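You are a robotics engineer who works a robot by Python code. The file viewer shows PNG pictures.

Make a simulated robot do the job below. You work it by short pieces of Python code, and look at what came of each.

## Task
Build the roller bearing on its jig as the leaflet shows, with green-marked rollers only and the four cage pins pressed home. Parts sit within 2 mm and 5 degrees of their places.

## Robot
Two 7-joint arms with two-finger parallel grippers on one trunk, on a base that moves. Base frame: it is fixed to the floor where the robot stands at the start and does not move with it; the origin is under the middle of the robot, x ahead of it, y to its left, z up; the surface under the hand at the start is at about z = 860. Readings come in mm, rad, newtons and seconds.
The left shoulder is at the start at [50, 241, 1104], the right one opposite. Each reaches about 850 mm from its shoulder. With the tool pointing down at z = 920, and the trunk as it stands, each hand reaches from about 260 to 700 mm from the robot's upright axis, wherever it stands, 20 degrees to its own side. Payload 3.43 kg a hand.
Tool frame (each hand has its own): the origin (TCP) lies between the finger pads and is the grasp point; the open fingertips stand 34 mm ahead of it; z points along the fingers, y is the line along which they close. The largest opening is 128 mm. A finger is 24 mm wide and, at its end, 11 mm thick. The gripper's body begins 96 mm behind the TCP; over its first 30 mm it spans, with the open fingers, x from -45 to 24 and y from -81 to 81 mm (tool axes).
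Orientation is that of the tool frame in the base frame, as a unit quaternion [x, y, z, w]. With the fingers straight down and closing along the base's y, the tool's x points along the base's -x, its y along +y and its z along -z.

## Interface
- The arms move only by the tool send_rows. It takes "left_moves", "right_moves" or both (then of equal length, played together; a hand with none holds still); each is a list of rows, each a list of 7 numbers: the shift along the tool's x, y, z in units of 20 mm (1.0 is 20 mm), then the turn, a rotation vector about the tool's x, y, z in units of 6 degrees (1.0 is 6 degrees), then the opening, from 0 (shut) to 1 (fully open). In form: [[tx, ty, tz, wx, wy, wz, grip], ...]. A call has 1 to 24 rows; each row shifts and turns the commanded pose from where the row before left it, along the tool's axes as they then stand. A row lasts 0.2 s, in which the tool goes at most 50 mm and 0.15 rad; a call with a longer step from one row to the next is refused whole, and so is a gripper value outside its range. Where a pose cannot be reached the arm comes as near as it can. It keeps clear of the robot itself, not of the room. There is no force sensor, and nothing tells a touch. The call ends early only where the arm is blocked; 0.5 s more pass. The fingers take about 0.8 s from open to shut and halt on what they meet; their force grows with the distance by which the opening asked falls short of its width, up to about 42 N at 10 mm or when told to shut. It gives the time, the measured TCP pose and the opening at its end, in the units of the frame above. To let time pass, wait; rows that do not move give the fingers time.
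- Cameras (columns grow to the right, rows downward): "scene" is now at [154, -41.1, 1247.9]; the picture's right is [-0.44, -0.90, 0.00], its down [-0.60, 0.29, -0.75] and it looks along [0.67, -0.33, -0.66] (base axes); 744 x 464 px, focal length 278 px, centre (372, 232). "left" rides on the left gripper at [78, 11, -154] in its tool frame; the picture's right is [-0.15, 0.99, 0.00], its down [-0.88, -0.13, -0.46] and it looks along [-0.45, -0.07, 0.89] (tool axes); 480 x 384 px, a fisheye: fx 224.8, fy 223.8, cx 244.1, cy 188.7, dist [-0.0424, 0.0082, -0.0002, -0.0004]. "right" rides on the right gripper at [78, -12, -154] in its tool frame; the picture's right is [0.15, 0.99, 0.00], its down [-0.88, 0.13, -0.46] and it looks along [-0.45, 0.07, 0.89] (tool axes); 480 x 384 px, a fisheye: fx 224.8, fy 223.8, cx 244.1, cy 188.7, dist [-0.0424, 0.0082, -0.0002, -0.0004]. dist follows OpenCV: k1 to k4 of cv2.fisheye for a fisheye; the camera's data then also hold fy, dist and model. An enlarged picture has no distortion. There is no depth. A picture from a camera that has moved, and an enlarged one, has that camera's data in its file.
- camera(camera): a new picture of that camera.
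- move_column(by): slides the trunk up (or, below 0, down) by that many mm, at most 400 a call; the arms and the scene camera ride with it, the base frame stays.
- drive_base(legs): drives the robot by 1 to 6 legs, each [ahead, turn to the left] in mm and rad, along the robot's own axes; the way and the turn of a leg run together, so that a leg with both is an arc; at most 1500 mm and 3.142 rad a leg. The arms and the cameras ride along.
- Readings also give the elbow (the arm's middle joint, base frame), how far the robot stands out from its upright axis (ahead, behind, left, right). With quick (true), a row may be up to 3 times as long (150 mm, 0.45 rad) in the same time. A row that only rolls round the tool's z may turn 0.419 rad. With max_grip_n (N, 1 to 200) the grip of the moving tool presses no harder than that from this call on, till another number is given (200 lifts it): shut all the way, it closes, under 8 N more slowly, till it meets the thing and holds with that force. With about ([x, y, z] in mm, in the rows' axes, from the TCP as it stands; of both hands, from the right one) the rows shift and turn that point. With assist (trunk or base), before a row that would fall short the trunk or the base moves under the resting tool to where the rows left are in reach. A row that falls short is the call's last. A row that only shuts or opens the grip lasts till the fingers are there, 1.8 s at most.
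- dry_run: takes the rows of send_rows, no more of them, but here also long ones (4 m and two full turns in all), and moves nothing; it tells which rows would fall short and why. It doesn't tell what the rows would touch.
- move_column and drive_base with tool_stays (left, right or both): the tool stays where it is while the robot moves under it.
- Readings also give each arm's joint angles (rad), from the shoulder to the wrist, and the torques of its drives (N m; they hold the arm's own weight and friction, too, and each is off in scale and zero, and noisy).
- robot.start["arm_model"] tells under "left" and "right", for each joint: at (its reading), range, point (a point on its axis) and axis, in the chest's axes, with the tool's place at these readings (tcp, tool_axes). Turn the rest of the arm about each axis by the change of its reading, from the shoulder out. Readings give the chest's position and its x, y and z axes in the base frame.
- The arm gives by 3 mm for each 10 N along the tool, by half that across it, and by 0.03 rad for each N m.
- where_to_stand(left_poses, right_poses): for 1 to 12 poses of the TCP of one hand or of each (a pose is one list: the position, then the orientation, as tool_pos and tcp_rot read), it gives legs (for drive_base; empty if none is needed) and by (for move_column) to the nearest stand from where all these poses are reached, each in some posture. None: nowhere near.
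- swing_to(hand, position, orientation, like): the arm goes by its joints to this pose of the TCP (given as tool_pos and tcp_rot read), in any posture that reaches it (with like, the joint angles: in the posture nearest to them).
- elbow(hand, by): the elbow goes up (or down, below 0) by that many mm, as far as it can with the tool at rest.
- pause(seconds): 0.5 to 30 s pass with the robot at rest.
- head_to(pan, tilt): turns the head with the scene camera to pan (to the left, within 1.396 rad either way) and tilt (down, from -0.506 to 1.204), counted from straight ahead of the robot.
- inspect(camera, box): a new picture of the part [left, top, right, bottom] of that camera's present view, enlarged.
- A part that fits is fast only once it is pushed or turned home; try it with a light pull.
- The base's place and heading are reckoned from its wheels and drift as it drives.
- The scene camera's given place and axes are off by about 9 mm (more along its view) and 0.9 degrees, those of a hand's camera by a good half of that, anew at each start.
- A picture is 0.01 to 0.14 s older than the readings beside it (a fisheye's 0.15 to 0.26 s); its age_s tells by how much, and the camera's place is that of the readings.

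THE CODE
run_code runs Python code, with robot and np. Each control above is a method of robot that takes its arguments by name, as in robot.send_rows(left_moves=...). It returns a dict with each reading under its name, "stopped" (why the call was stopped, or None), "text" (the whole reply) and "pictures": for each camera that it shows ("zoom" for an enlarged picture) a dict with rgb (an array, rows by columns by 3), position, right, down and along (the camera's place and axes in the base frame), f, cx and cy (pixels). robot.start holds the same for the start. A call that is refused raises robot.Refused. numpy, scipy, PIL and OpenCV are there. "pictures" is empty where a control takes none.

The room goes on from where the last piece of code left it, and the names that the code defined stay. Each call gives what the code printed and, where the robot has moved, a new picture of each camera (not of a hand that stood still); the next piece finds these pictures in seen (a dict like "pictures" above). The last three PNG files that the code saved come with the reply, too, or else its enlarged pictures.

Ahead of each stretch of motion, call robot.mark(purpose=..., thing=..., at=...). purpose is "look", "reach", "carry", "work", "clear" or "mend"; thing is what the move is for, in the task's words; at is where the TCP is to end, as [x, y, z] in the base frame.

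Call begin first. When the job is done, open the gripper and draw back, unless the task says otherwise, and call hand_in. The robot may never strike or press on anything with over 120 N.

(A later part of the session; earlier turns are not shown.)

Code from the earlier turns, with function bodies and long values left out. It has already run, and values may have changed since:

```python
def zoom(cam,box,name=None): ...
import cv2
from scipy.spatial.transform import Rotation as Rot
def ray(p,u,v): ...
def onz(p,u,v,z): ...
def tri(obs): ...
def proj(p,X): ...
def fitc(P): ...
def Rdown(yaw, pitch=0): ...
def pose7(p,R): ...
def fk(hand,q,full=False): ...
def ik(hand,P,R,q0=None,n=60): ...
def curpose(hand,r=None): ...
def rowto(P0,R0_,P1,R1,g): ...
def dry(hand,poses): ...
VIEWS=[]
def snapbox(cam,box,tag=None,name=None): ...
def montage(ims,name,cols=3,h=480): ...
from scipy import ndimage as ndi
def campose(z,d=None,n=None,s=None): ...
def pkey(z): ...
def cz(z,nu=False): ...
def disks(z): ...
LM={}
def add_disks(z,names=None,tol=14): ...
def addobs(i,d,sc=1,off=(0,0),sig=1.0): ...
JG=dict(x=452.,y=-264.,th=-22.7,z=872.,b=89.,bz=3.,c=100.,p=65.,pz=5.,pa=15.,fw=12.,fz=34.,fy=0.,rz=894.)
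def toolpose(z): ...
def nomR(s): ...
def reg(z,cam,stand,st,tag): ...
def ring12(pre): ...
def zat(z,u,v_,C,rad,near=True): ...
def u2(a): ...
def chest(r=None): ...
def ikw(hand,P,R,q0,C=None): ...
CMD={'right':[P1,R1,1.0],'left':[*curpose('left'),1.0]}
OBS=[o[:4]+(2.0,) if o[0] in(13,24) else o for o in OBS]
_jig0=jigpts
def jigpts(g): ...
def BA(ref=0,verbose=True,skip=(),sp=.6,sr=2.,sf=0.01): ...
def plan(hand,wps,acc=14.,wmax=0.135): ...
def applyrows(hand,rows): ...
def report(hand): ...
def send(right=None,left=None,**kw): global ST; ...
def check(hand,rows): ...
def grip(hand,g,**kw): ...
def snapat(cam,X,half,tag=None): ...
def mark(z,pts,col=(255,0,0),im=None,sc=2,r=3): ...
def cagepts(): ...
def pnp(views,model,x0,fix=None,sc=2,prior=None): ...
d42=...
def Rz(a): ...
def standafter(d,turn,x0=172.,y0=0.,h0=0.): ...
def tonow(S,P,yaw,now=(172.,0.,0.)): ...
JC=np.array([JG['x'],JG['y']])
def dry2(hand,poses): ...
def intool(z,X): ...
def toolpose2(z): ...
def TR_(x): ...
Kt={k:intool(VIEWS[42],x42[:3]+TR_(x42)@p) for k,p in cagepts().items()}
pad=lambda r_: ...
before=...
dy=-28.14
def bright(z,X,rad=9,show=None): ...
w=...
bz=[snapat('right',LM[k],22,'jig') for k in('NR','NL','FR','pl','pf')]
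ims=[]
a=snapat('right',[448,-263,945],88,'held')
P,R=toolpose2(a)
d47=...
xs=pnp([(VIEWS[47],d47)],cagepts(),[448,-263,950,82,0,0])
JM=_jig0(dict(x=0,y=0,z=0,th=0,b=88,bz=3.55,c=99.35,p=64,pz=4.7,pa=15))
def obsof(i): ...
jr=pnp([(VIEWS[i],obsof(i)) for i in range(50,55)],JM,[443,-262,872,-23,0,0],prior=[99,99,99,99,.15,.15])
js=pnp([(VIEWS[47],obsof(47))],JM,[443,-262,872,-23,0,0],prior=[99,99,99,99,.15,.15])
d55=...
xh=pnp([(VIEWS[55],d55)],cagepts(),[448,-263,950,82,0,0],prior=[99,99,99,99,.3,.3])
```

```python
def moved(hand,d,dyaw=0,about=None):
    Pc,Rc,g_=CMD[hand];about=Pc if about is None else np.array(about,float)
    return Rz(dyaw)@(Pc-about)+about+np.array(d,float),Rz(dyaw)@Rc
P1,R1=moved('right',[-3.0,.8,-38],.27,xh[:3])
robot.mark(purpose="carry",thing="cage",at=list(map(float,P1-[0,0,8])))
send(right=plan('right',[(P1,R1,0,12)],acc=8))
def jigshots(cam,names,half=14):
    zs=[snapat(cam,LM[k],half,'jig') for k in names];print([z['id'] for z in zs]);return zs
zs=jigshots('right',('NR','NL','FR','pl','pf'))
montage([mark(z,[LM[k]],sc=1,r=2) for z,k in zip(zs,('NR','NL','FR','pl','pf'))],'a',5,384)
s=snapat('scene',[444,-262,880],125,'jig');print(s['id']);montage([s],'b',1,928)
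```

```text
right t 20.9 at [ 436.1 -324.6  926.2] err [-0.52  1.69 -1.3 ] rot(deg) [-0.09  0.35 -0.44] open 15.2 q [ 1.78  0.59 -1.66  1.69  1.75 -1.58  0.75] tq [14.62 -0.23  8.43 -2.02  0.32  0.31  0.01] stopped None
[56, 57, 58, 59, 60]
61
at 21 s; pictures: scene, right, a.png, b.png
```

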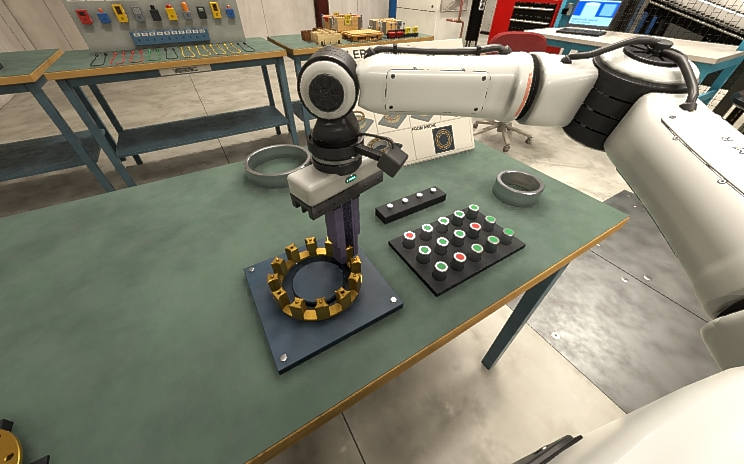

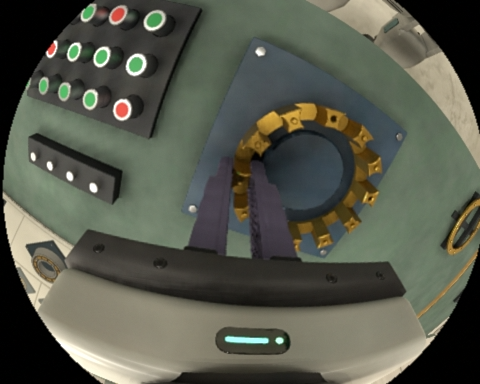

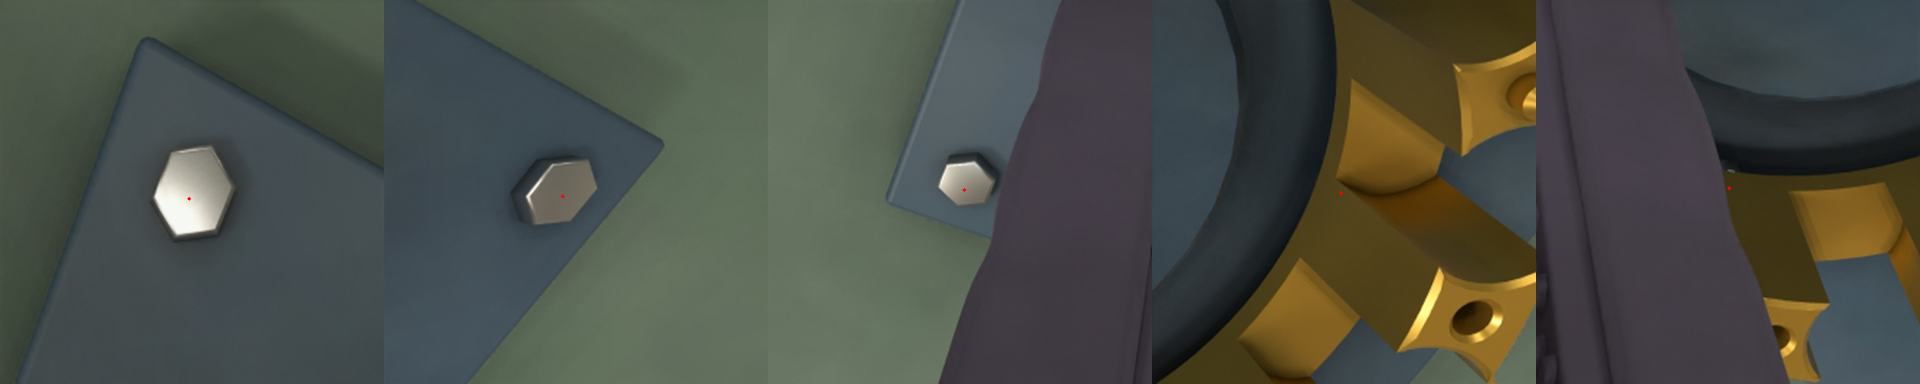

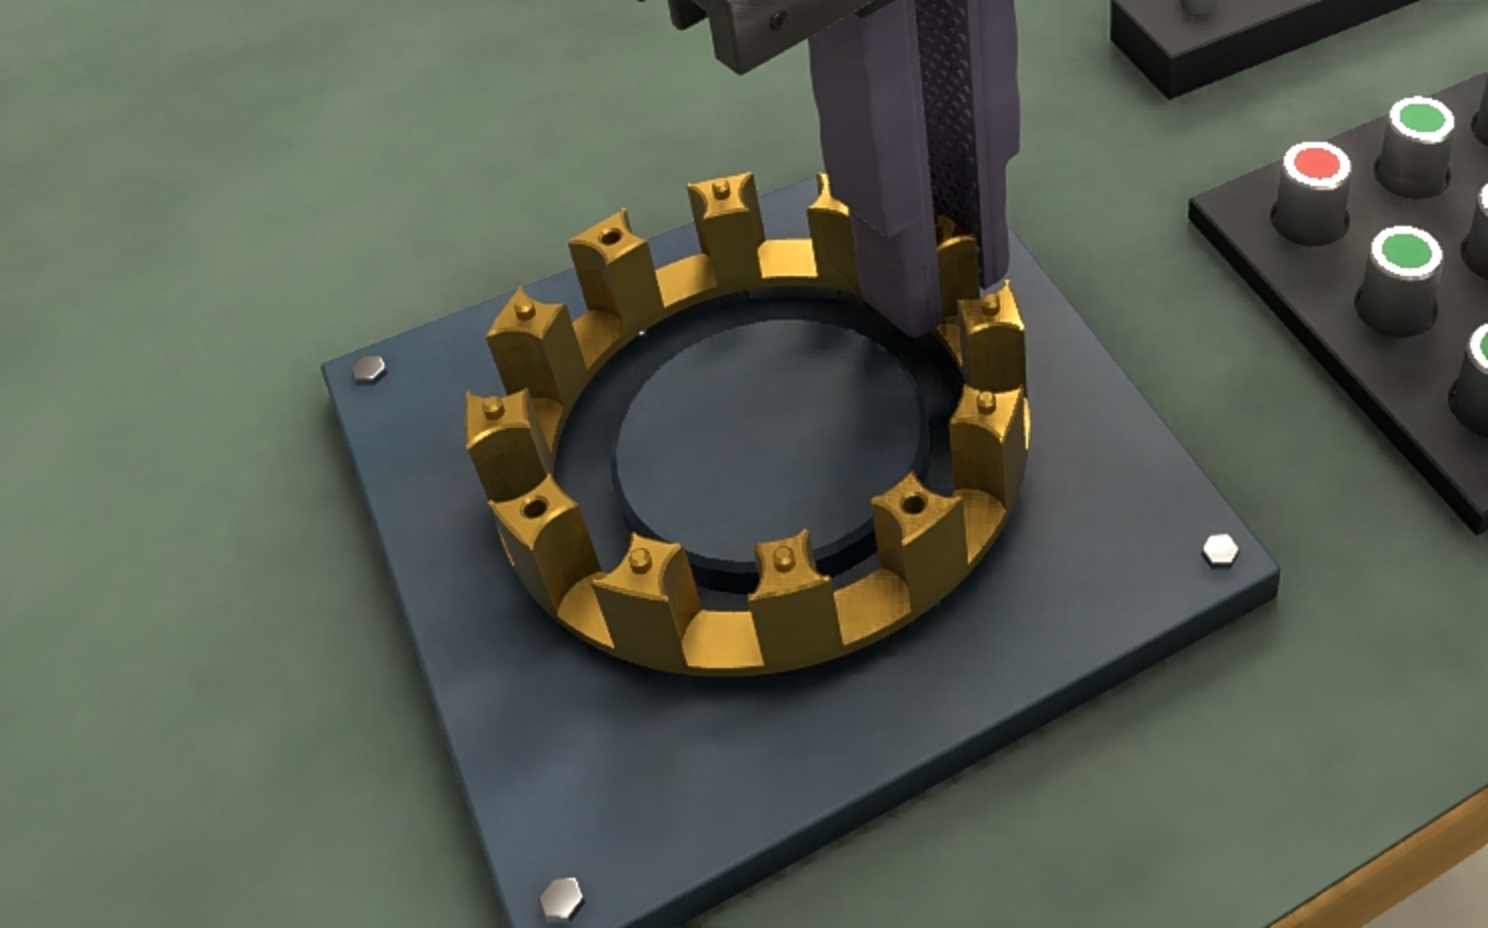

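```python
for i,k,uv in[(56,'NR',(194,192)),(57,'NL',(178,192)),(58,'FR',(198,185))]:addobs(i,{k:uv},0.8,sig=1.5)
addobs(61,dict(FL=(369,368),NL=(561,898),NR=(1220,549)),2)
fl=snapat('right',LM['FL'],14,'jig');t1=snapbox('right',[78,0,185,130],'tray');print(add_disks(t1),fl['id']);montage([mark(fl,[LM['FL']],sc=1,r=2)],'a',1,384)
jr=pnp([(VIEWS[i],obsof(i)) for i in(56,57,58)],JM,[443,-262,872,-23,0,0],prior=[99,99,99,99,.15,.15])
js=pnp([(VIEWS[61],obsof(61))],JM,[443,-262,872,-23,0,0],prior=[99,99,99,99,.15,.15])
def carried(x,z0,z1):
    P0,R0_=toolpose2(z0);P1,R1=toolpose2(z1);Q=R1@R0_.T;R=Q@TR_(x);yaw=np.degrees(np.arctan2(R[1,0],R[0,0]))
    return np.r_[P1+Q@(x[:3]-P0),yaw,np.degrees(Rot.from_matrix(R@Rz(-yaw)).as_rotvec()[:2])]
x2=carried(xh,VIEWS[55],VIEWS[56]);print(x2)
d61=dict(k5=(991,298),k4=(987,398),k3=(914,502),k2=(784,554),k1=(640,555),k0=(535,506),k11=(492,403),k10=(524,304),k9=(611,236),k8=(721,185))
xs=pnp([(VIEWS[61],d61)],cagepts(),[444,-263,910,82,0,0],prior=[99,99,99,99,.3,.3])
print('hand',jr[:3]+[0,0,32]-x2[:3],jr[3]+105-x2[3]);print('scene',js[:3]+[0,0,32]-xs[:3],js[3]+105-xs[3])
```

```text
14 62
pnp [ 443.11 -261.55  870.96  -23.32   -0.15   -0.04] rms 0.34 sd [0.04 0.05 0.08 0.02 0.05 0.09]
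pnp [ 444.84 -263.51  870.3   -23.3    -0.01    0.01] rms 0.13 sd [0.4  0.27 0.66 0.1  0.09 0.08]
[ 445.1  -261.51  911.96   81.29   -0.22    0.06]
pnp [ 446.85 -263.69  912.52   81.5    -0.06    0.18] rms 0.27 sd [0.46 0.33 0.66 0.11 0.15 0.16]
hand [-1.99 -0.03 -9.  ] 0.3842005277890763
scene [ -2.     0.18 -10.21] 0.20426860106599065
at 21 s; pictures: a.png
```

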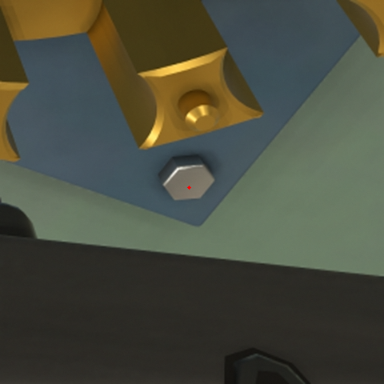

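```python
addobs(62,dict(FL=(189,179)),0.8,sig=1.5)
P1,R1=moved('right',[-2.0,0,-2.5],.3,x2[:3])
robot.mark(purpose="carry",thing="cage",at=list(map(float,P1-[0,0,8])))
send(right=plan('right',[(P1,R1,0,2.5),(P1-[0,0,8],R1,0,3)],acc=4))
def jigrel():
    zs=jigshots('right',('NR','NL','FR','FL'));a=snapat('right',[444,-262,895],88,'held');s=snapat('scene',[444,-262,880],135,'jig');print(a['id'],s['id']);return zs,a,s
zs,a,s=jigrel()
montage([mark(z,[LM[k]],sc=1,r=2) for z,k in zip(zs,('NR','NL','FR','FL'))],'a',5,384);montage([s],'b',1,928)
P,R=toolpose2(a);montage([mark(a,[P+R@p for p in Kt.values()])],'c',1,960)
```

```text
right t 22.2 at [ 433.8 -325.2  919.5] err [-1.16  1.14  2.5 ] rot(deg) [ 0.    0.   -0.39] open 15.2 q [ 1.77  0.61 -1.67  1.71  1.74 -1.57  0.75] tq [11.07 -0.48  5.72 -1.44  0.68 -0.43 -0.11] stopped None
[64, 65, 66, 67]
68 69
at 22 s; pictures: scene, right, a.png, b.png, c.png
```

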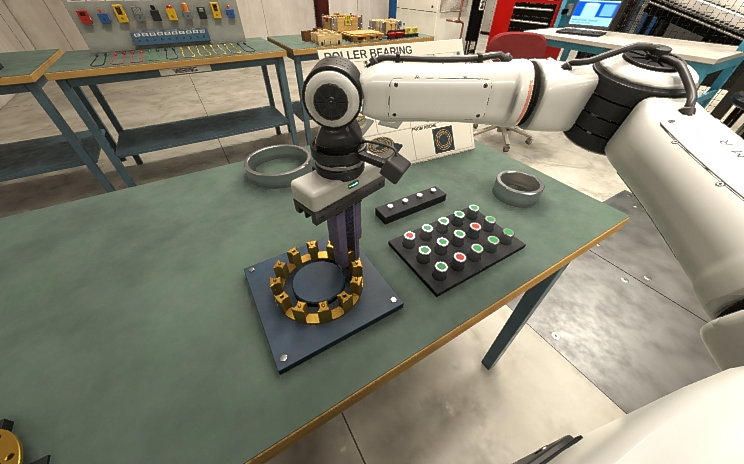

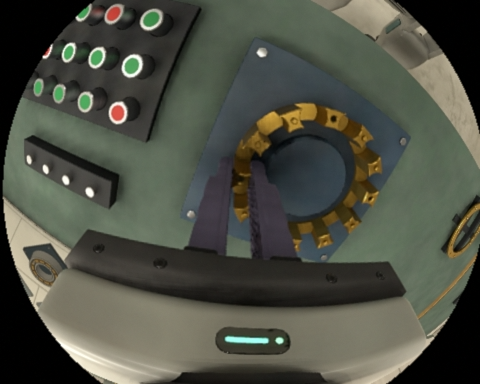

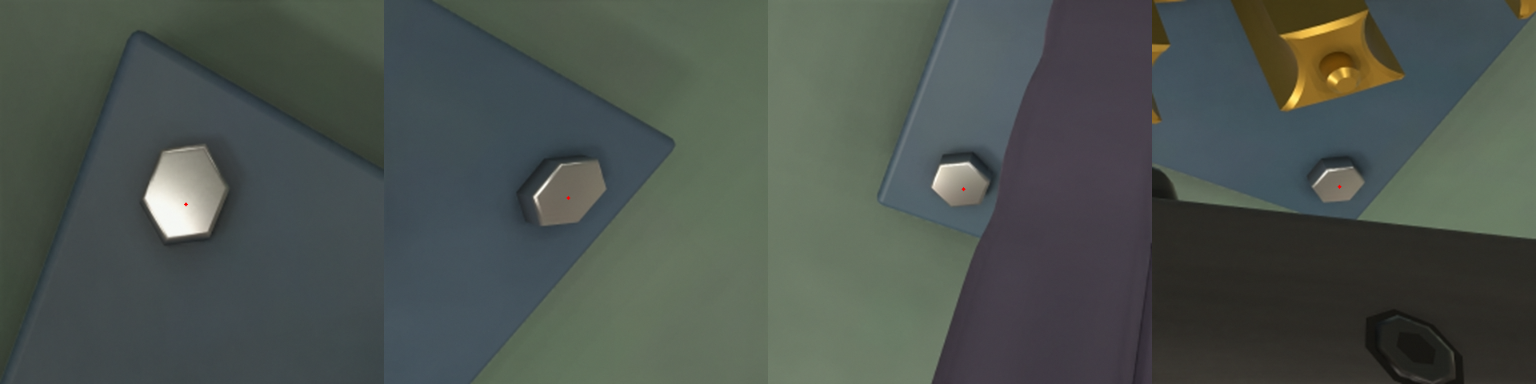

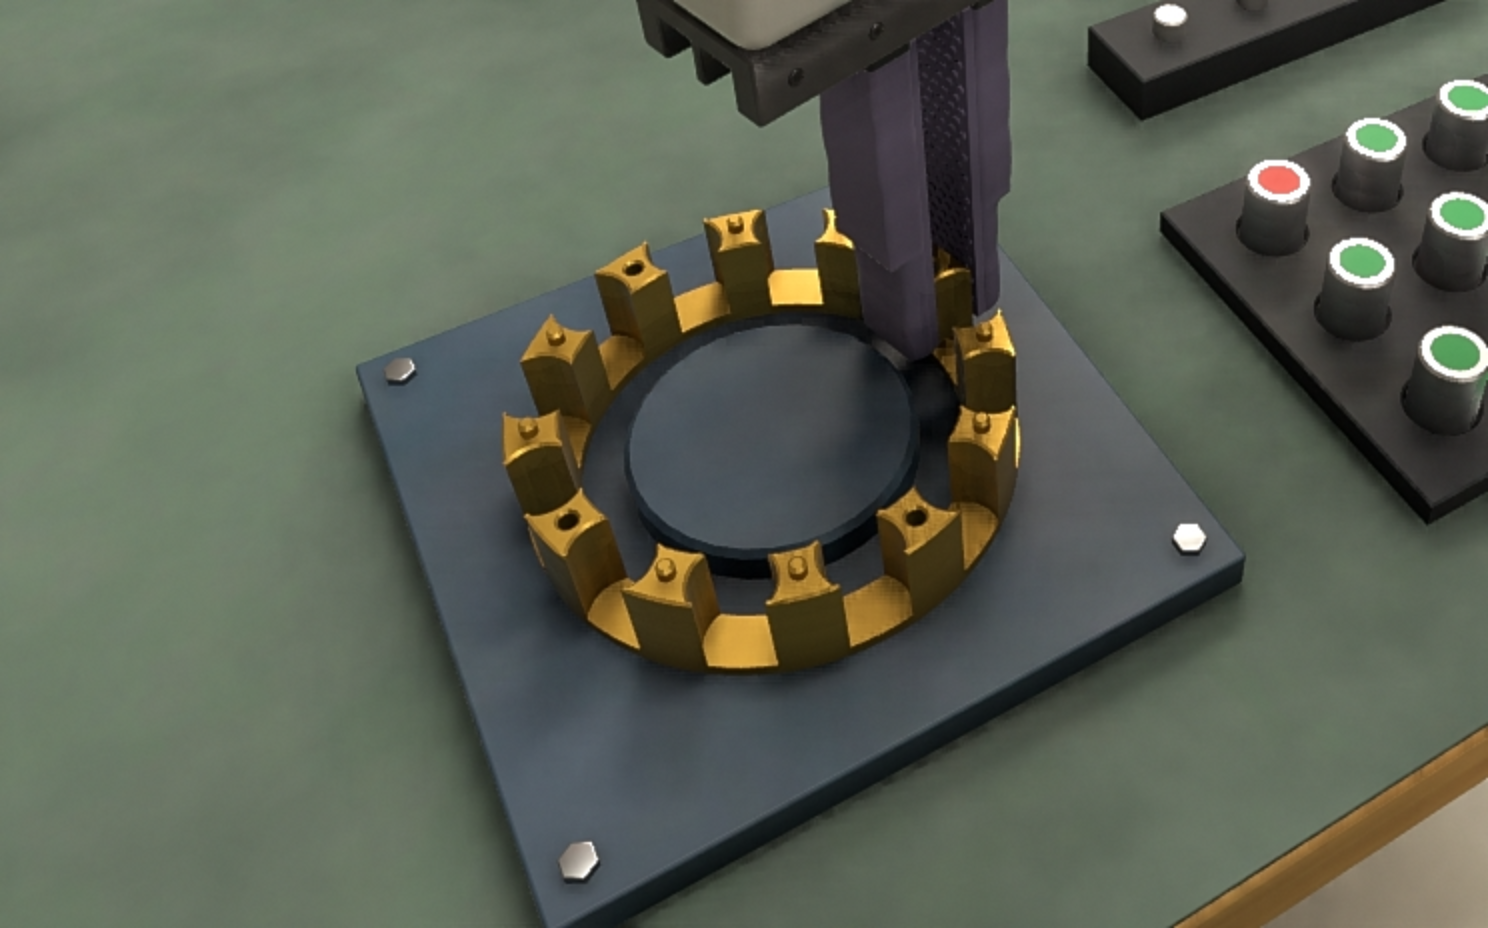

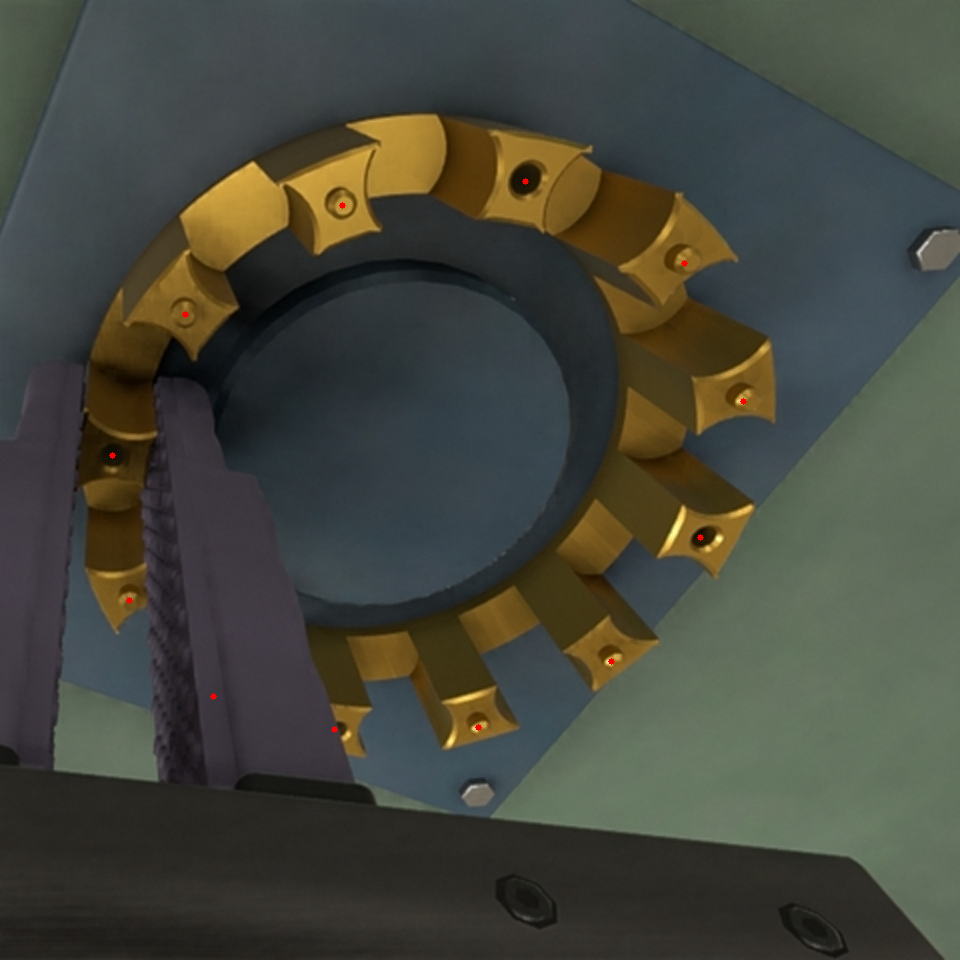

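```python
for i,k,uv in[(64,'NR',(186,192)),(65,'NL',(186,192)),(66,'FR',(193,185)),(67,'FL',(186,184))]:addobs(i,{k:uv},0.8,sig=1.5)
addobs(69,dict(FL=(399,369),NL=(578,860),NR=(1189,537)),2)
jr=pnp([(VIEWS[i],obsof(i)) for i in(64,65,66,67)],JM,[443,-262,872,-23,0,0],prior=[99,99,99,99,.3,.3])
js=pnp([(VIEWS[69],obsof(69))],JM,[443,-262,872,-23,0,0],prior=[99,99,99,99,.15,.15])
d68=dict(k6=(113,456),k7=(130,602),k10=(479,727),k11=(612,660),k0=(705,537),k1=(744,399),k2=(684,261),k3=(527,179),k4=(342,203),k5=(185,313))
x2=pnp([(VIEWS[68],d68)],cagepts(),[444,-263,905,82,0,0],prior=[99,99,99,99,.5,.5])
d69=dict(k5=(985,326),k4=(982,417),k3=(917,516),k2=(798,563),k1=(666,565),k0=(568,519),k11=(528,424),k10=(556,331),k9=(633,267),k8=(736,221))
xs=pnp([(VIEWS[69],d69)],cagepts(),[444,-263,905,82,0,0],prior=[99,99,99,99,.5,.5])
print('hand',jr[:3]+[0,0,32]-x2[:3],jr[3]+105-x2[3]);print('scene',js[:3]+[0,0,32]-xs[:3],js[3]+105-xs[3])
z=cz(VIEWS[68]);print('cage bottom',[zat(z,u/2,v_/2,x2[:2],56.5,False)[2]-x2[2] for u,v_ in[(617,380),(430,621),(563,540)]])
e=snapat('scene',np.r_[JC+72*u2(120),875],30,'gap');e2=snapat('right',np.r_[x2[:2]+56*u2(60),875],25,'gap');montage([e,e2],'a',2,600)
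```

```text
pnp [ 442.78 -262.13  871.77  -23.31   -0.08    0.01] rms 0.32 sd [0.04 0.05 0.08 0.02 0.04 0.06]
pnp [ 444.81 -263.55  870.61  -23.27   -0.      0.  ] rms 0.04 sd [0.42 0.28 0.71 0.1  0.09 0.08]
pnp [ 442.21 -262.36  905.06   81.55   -0.3    -0.13] rms 0.5 sd [0.13 0.13 0.29 0.09 0.22 0.19]
pnp [ 444.04 -263.94  905.21   81.75   -0.05    0.1 ] rms 0.3 sd [0.51 0.37 0.75 0.13 0.21 0.2 ]
hand [ 0.57  0.22 -1.29] 0.13243303397440798
scene [ 0.77  0.39 -2.6 ] -0.024953597655112958
cage bottom [np.float64(-32.386900054991315), np.float64(-29.074884158288455), np.float64(-27.97254867360698)]
at 22 s; pictures: a.png
```

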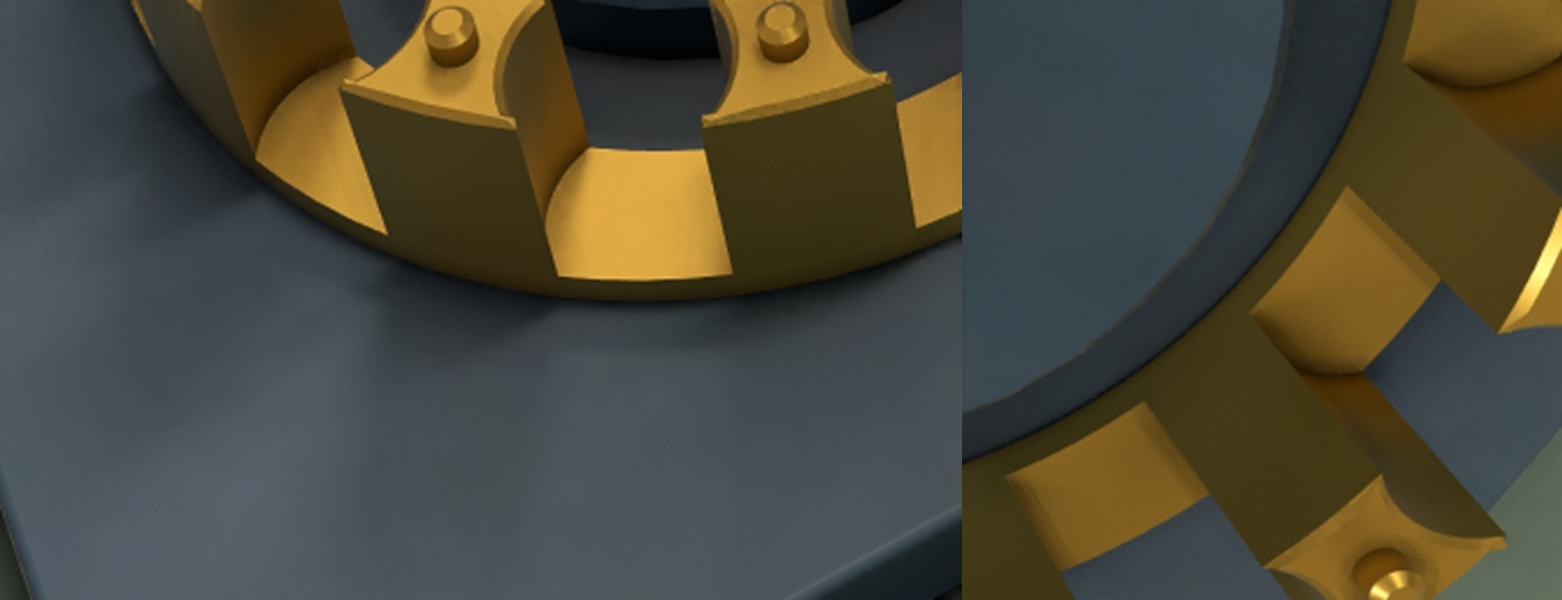

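```python
z=cz(e);k=464/600
top=[onz(z,u*k,v_*k,xs[2]-1.0) for u,v_ in[(797,113),(425,116)]];print([np.linalg.norm(t[:2]-xs[:2]) for t in top])
for rad in(71,71.5,72):print(rad,[round(zat(z,u*k,v_*k,xs[:2],rad)[2],1) for u,v_ in[(797,113),(645,280),(645,299)]],'plate',js[2])
z=cz(e2);k=480/600
for rad in(56.5,57):print(rad,[round(zat(z,(u-962)*k,v_*k,x2[:2],rad,False)[2],1) for u,v_ in[(1325,521),(1300,252),(1262,272)]],'plate',jr[2])
# the same edge while the cage stood on the table
z=cz(VIEWS[26],True);C=np.array([JG['kx'],JG['ky']]);print([round(zat(z,u/2,v_/2,C,56.7,False)[2]-JG['kz'],1) for u,v_ in[(704,470),(400,773),(600,688)]])
```

```text
[np.float64(71.90188684297698), np.float64(71.8675611239457)]
71 [np.float64(902.8), np.float64(875.2), np.float64(871.4)] plate 870.6058919669381
71.5 [np.float64(903.6), np.float64(876.1), np.float64(872.3)] plate 870.6058919669381
72 [np.float64(904.4), np.float64(877.0), np.float64(873.2)] plate 870.6058919669381
56.5 [np.float64(905.3), np.float64(877.5), np.float64(874.9)] plate 871.7696370511657
57 [np.float64(904.7), np.float64(876.8), np.float64(874.3)] plate 871.7696370511657
[np.float64(-32.5), np.float64(-33.8), np.float64(-32.5)]
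at 22 s; pictures: none, as the robot has not moved
```

```python
P1,R1=moved('right',[.8,.3,-1.5],0)
robot.mark(purpose="carry",thing="cage",at=list(map(float,P1)))
send(right=plan('right',[(P1,R1,0,1.5)],acc=4))
zs,a,s=jigrel()
montage([mark(z,[LM[k]],sc=1,r=2) for z,k in zip(zs,('NR','NL','FR','FL'))],'a',5,384);montage([s],'b',1,928)
```

```text
right t 22.7 at [ 433.8 -325.2  919.5] err [-1.96  0.84  4.  ] rot(deg) [ 0.    0.   -0.39] open 15.2 q [ 1.77  0.6  -1.66  1.71  1.74 -1.57  0.75] tq [10.56 -0.21  5.04 -0.1   0.43  0.09  0.1 ] stopped None
[72, 73, 74, 75]
76 77
at 23 s; pictures: scene, a.png, b.png
```

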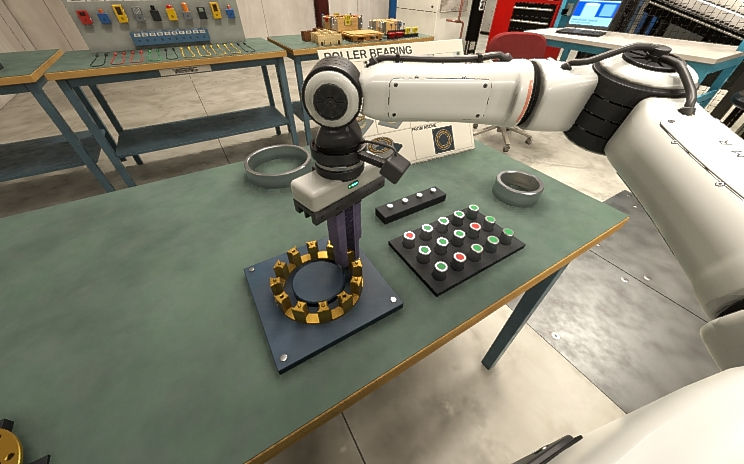

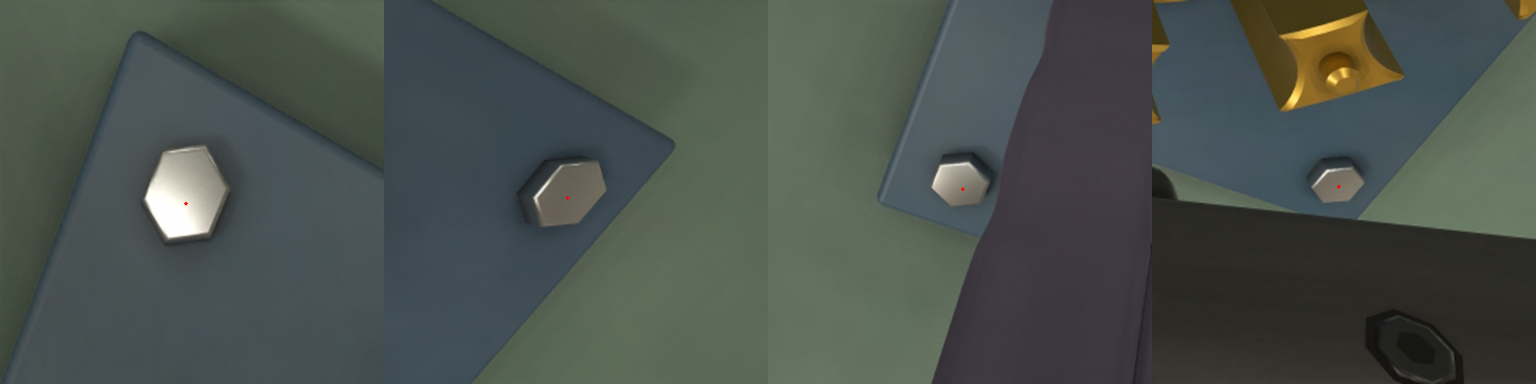

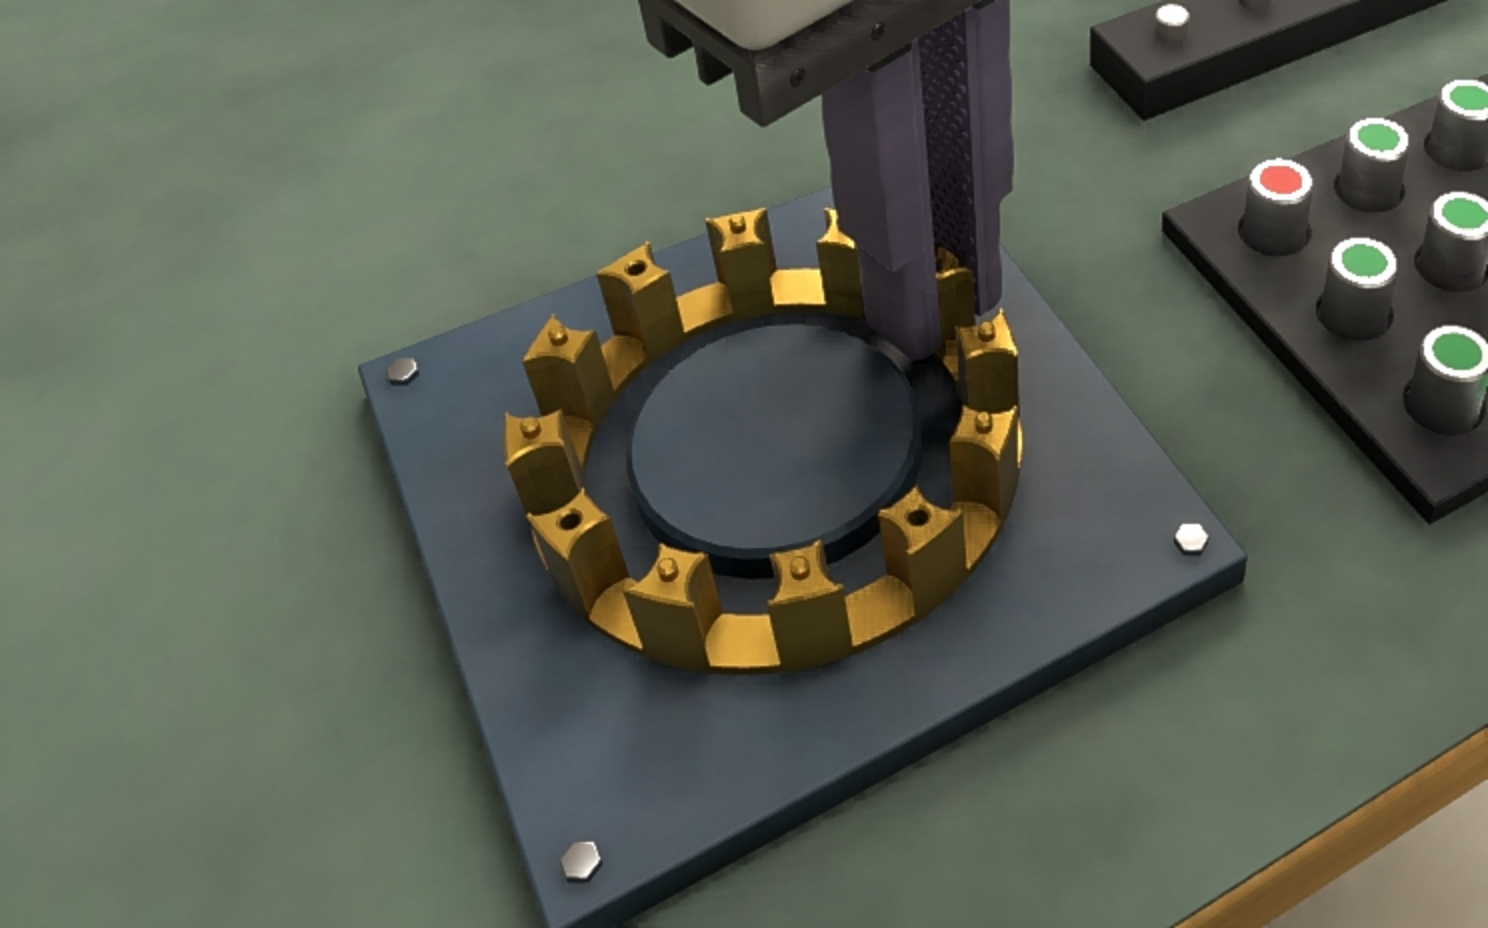

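```python
P1,R1=moved('right',[-.8,0,4],0)
robot.mark(purpose="clear",thing="cage",at=list(map(float,P1)))
Pc,Rc,g_=CMD['right']
send(right=[rowto(Pc,Rc,P1,R1,23/128),[0,0,0,0,0,0,23/128]])
zs,a,s=jigrel()
montage([mark(z,[LM[k]],sc=1,r=2) for z,k in zip(zs,('NR','NL','FR','FL'))],'a',5,384);montage([s],'b',1,928)
montage([mark(a,[x2[:3]+TR_(x2)@p for p in cagepts().values()])],'c',1,960)
```

```text
right t 24.3 at [ 431.7 -326.2  919.4] err [-3.26 -0.16 -0.1 ] rot(deg) [-0.1   0.24  0.07] open 22.9 q [ 1.77  0.6  -1.66  1.71  1.74 -1.57  0.75] tq [11.63 -0.26  6.01 -1.58  0.02 -0.09  0.04] stopped None
[78, 79, 80, 81]
82 83
at 24 s; pictures: scene, right, a.png, b.png, c.png
```

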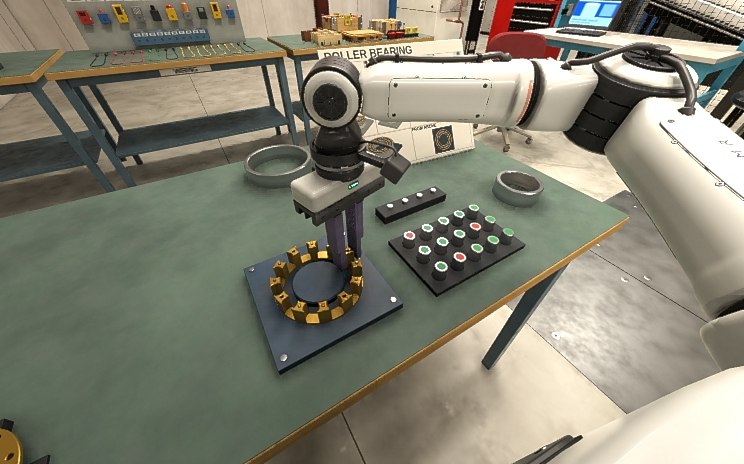

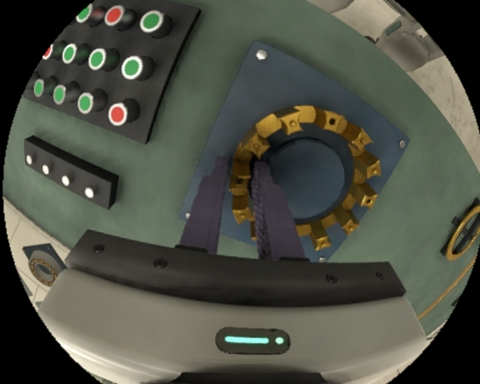

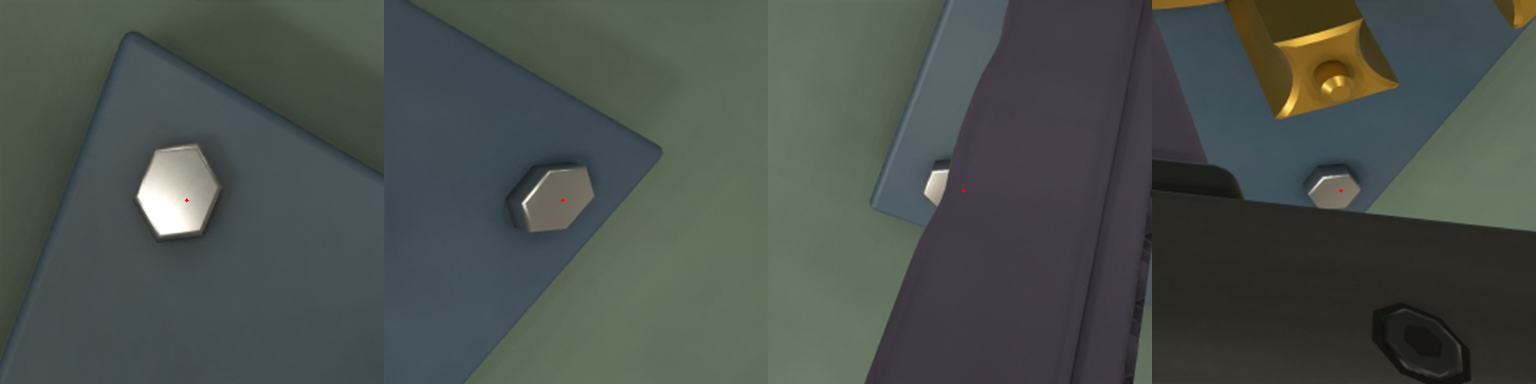

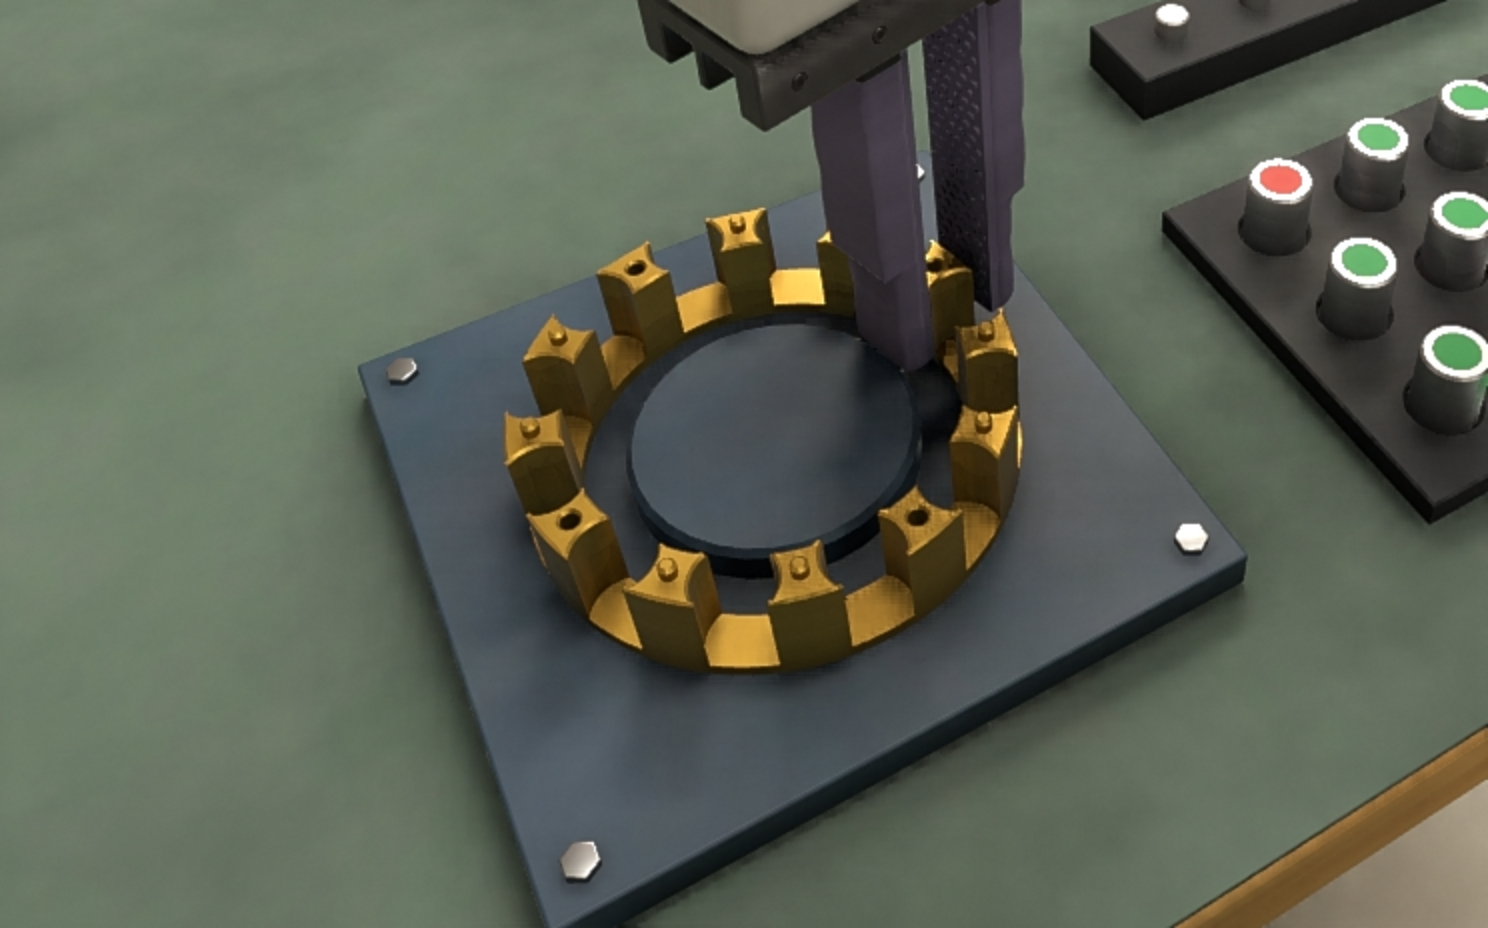

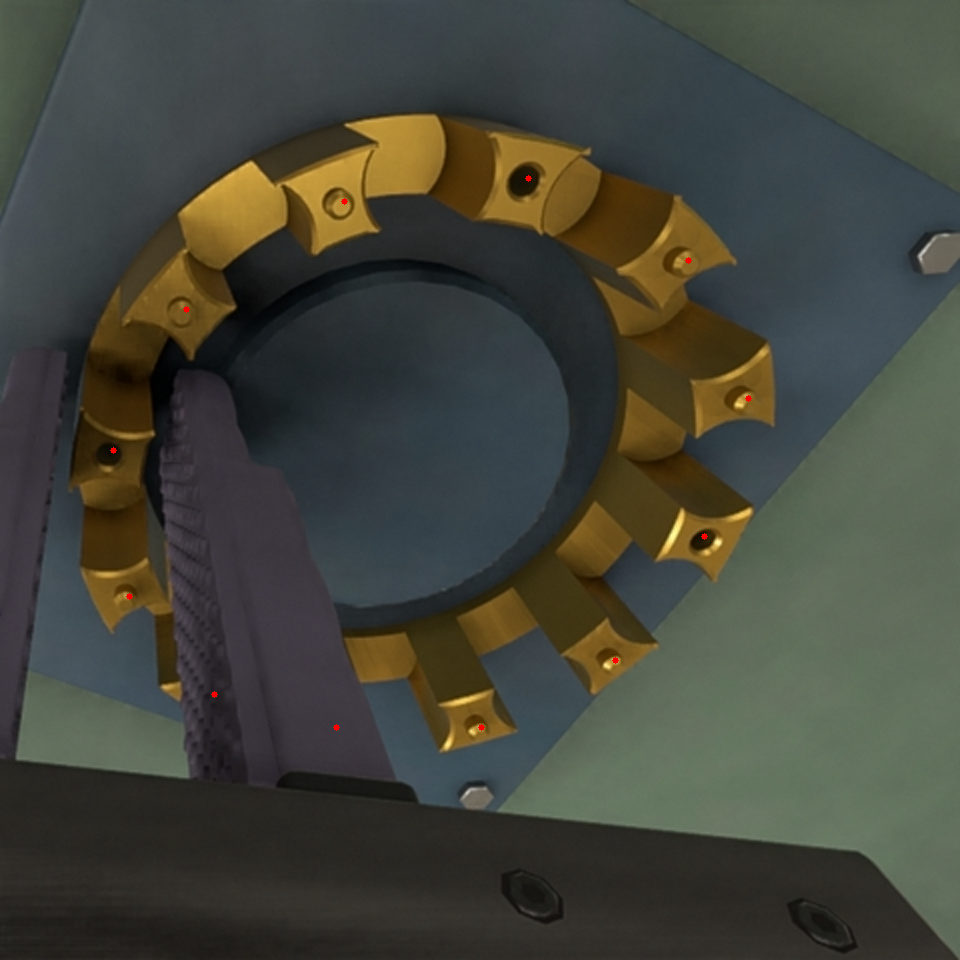

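```python
Q=Rz(js[3]);En=js[:3]+Q@[-100,30,-6];El=js[:3]+Q@[-100,100,-6]
e=snapat('scene',En,16,'gap');e2=snapat('scene',El,16,'gap');e3=snapat('scene',np.r_[xs[:2]+71.5*u2(126.7),875],14,'gap')
def ruler(z,X,zs_):
    im=cv2.resize(z['rgb'],None,fx=2,fy=2,interpolation=cv2.INTER_CUBIC)
    for h in zs_:
        u,v_=proj(cz(z),np.r_[X[:2],h[0]])[0]*2;cv2.line(im,(int(u)-14,int(v_)),(int(u)+14,int(v_)),(255,0,0),1);cv2.putText(im,h[1],(int(u)+18,int(v_)+4),0,.45,(255,255,255),1)
    return im
montage([ruler(e,En,[(js[2]-d,str(-d)) for d in range(0,17,2)]),ruler(e2,js[:3]+Q@[-99.7,99.7,0],[(js[2]-d,str(-d)) for d in range(0,17,2)])],'a',2,640)
montage([ruler(e3,np.r_[xs[:2]+71.7*u2(126.7),875],[(js[2]+d,str(d)) for d in range(0,9,2)]),cv2.resize(VIEWS[53]['rgb'][150:280,150:280],(640,640),interpolation=cv2.INTER_CUBIC)],'b',2,640)
z=VIEWS[53];print('px/mm',z['f']/((LM['pl']-z['position'])@z['along'])*640/130)
```

```text
px/mm 34.260264430087496
at 24 s; pictures: b.png
```

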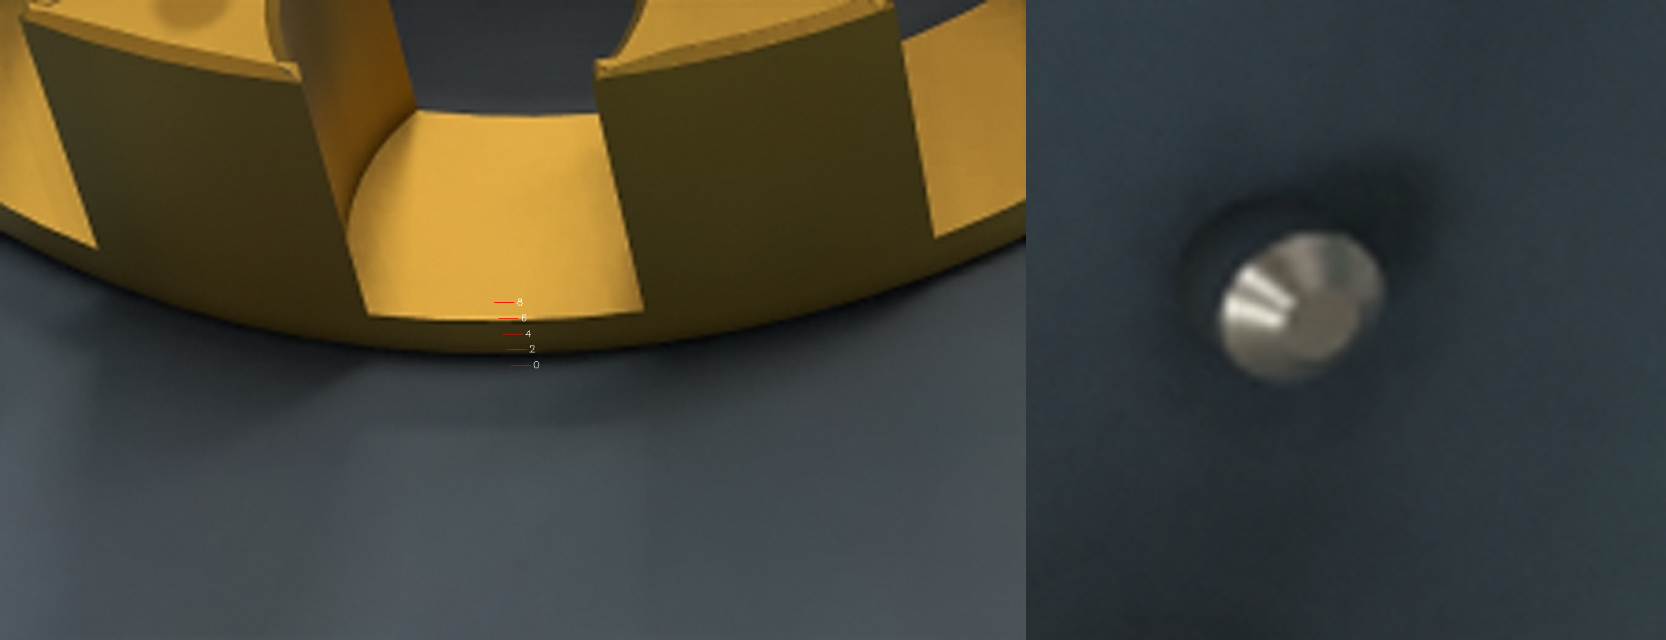

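View /workdir/runs/start0/a.png

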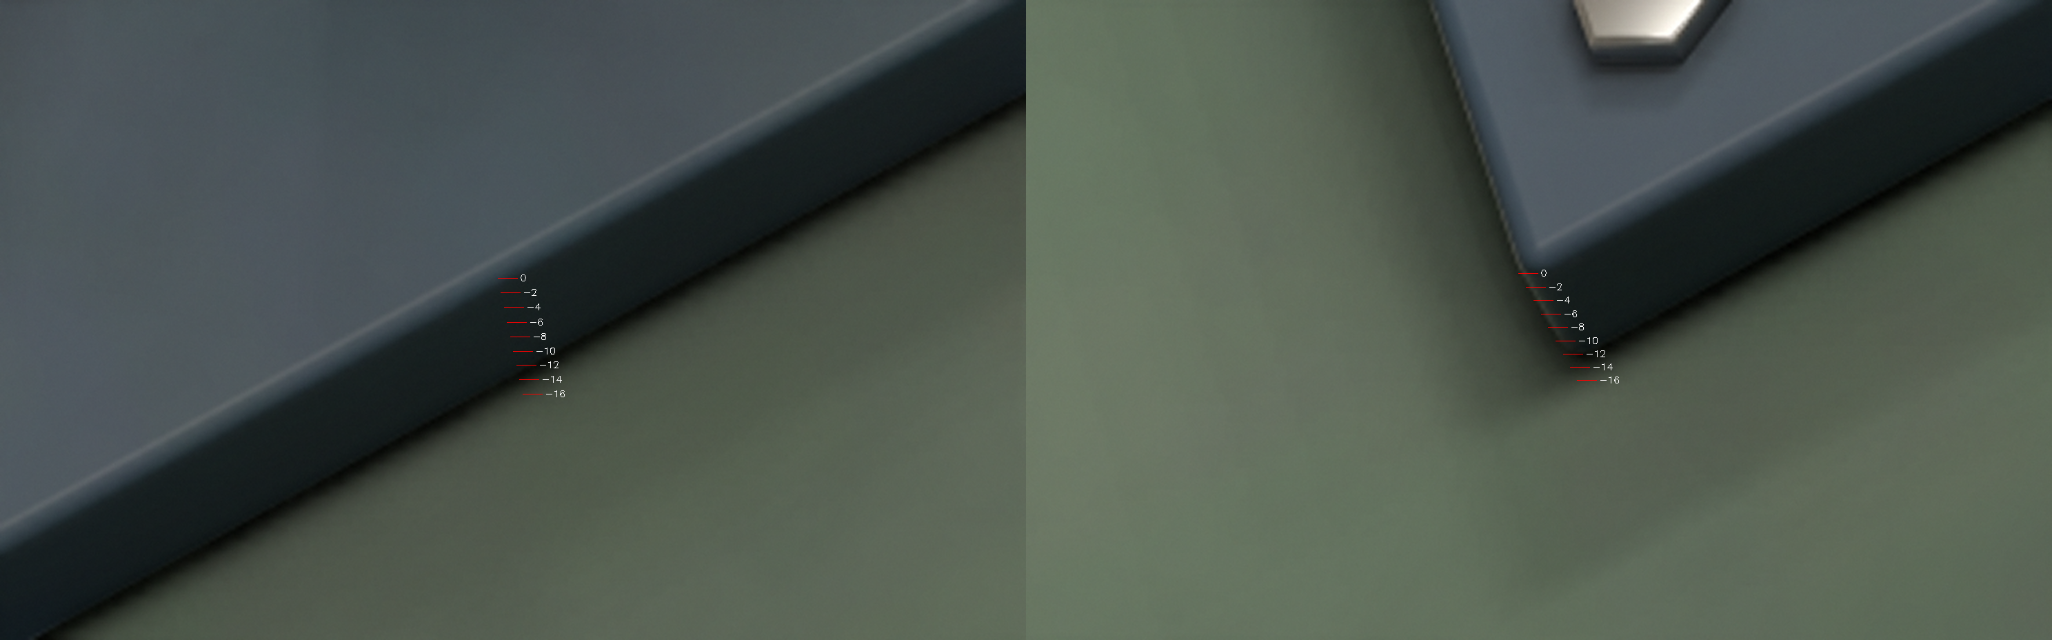

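```python
Kw={k:x2[:3]+TR_(x2)@p for k,p in cagepts().items()}
nm=['k3','k6','k0','k4','k5','k7','k1','k2','k10','k11']
zk=[snapat('right',Kw[k],8,'seat') for k in nm];print([z['id'] for z in zk],[round(z['f']) for z in zk])
def gridim(z,X):
    im=mark(z,[X],sc=1,r=1).copy();return im
montage([gridim(z,Kw[k]) for z,k in zip(zk,nm)],'m1',5,384)
```

```text
[87, 88, 89, 90, 91, 92, 93, 94, 95, 96] [1791, 1791, 1791, 1791, 1791, 1791, 1791, 1791, 1791, 1791]
at 24 s; pictures: m1.png
```

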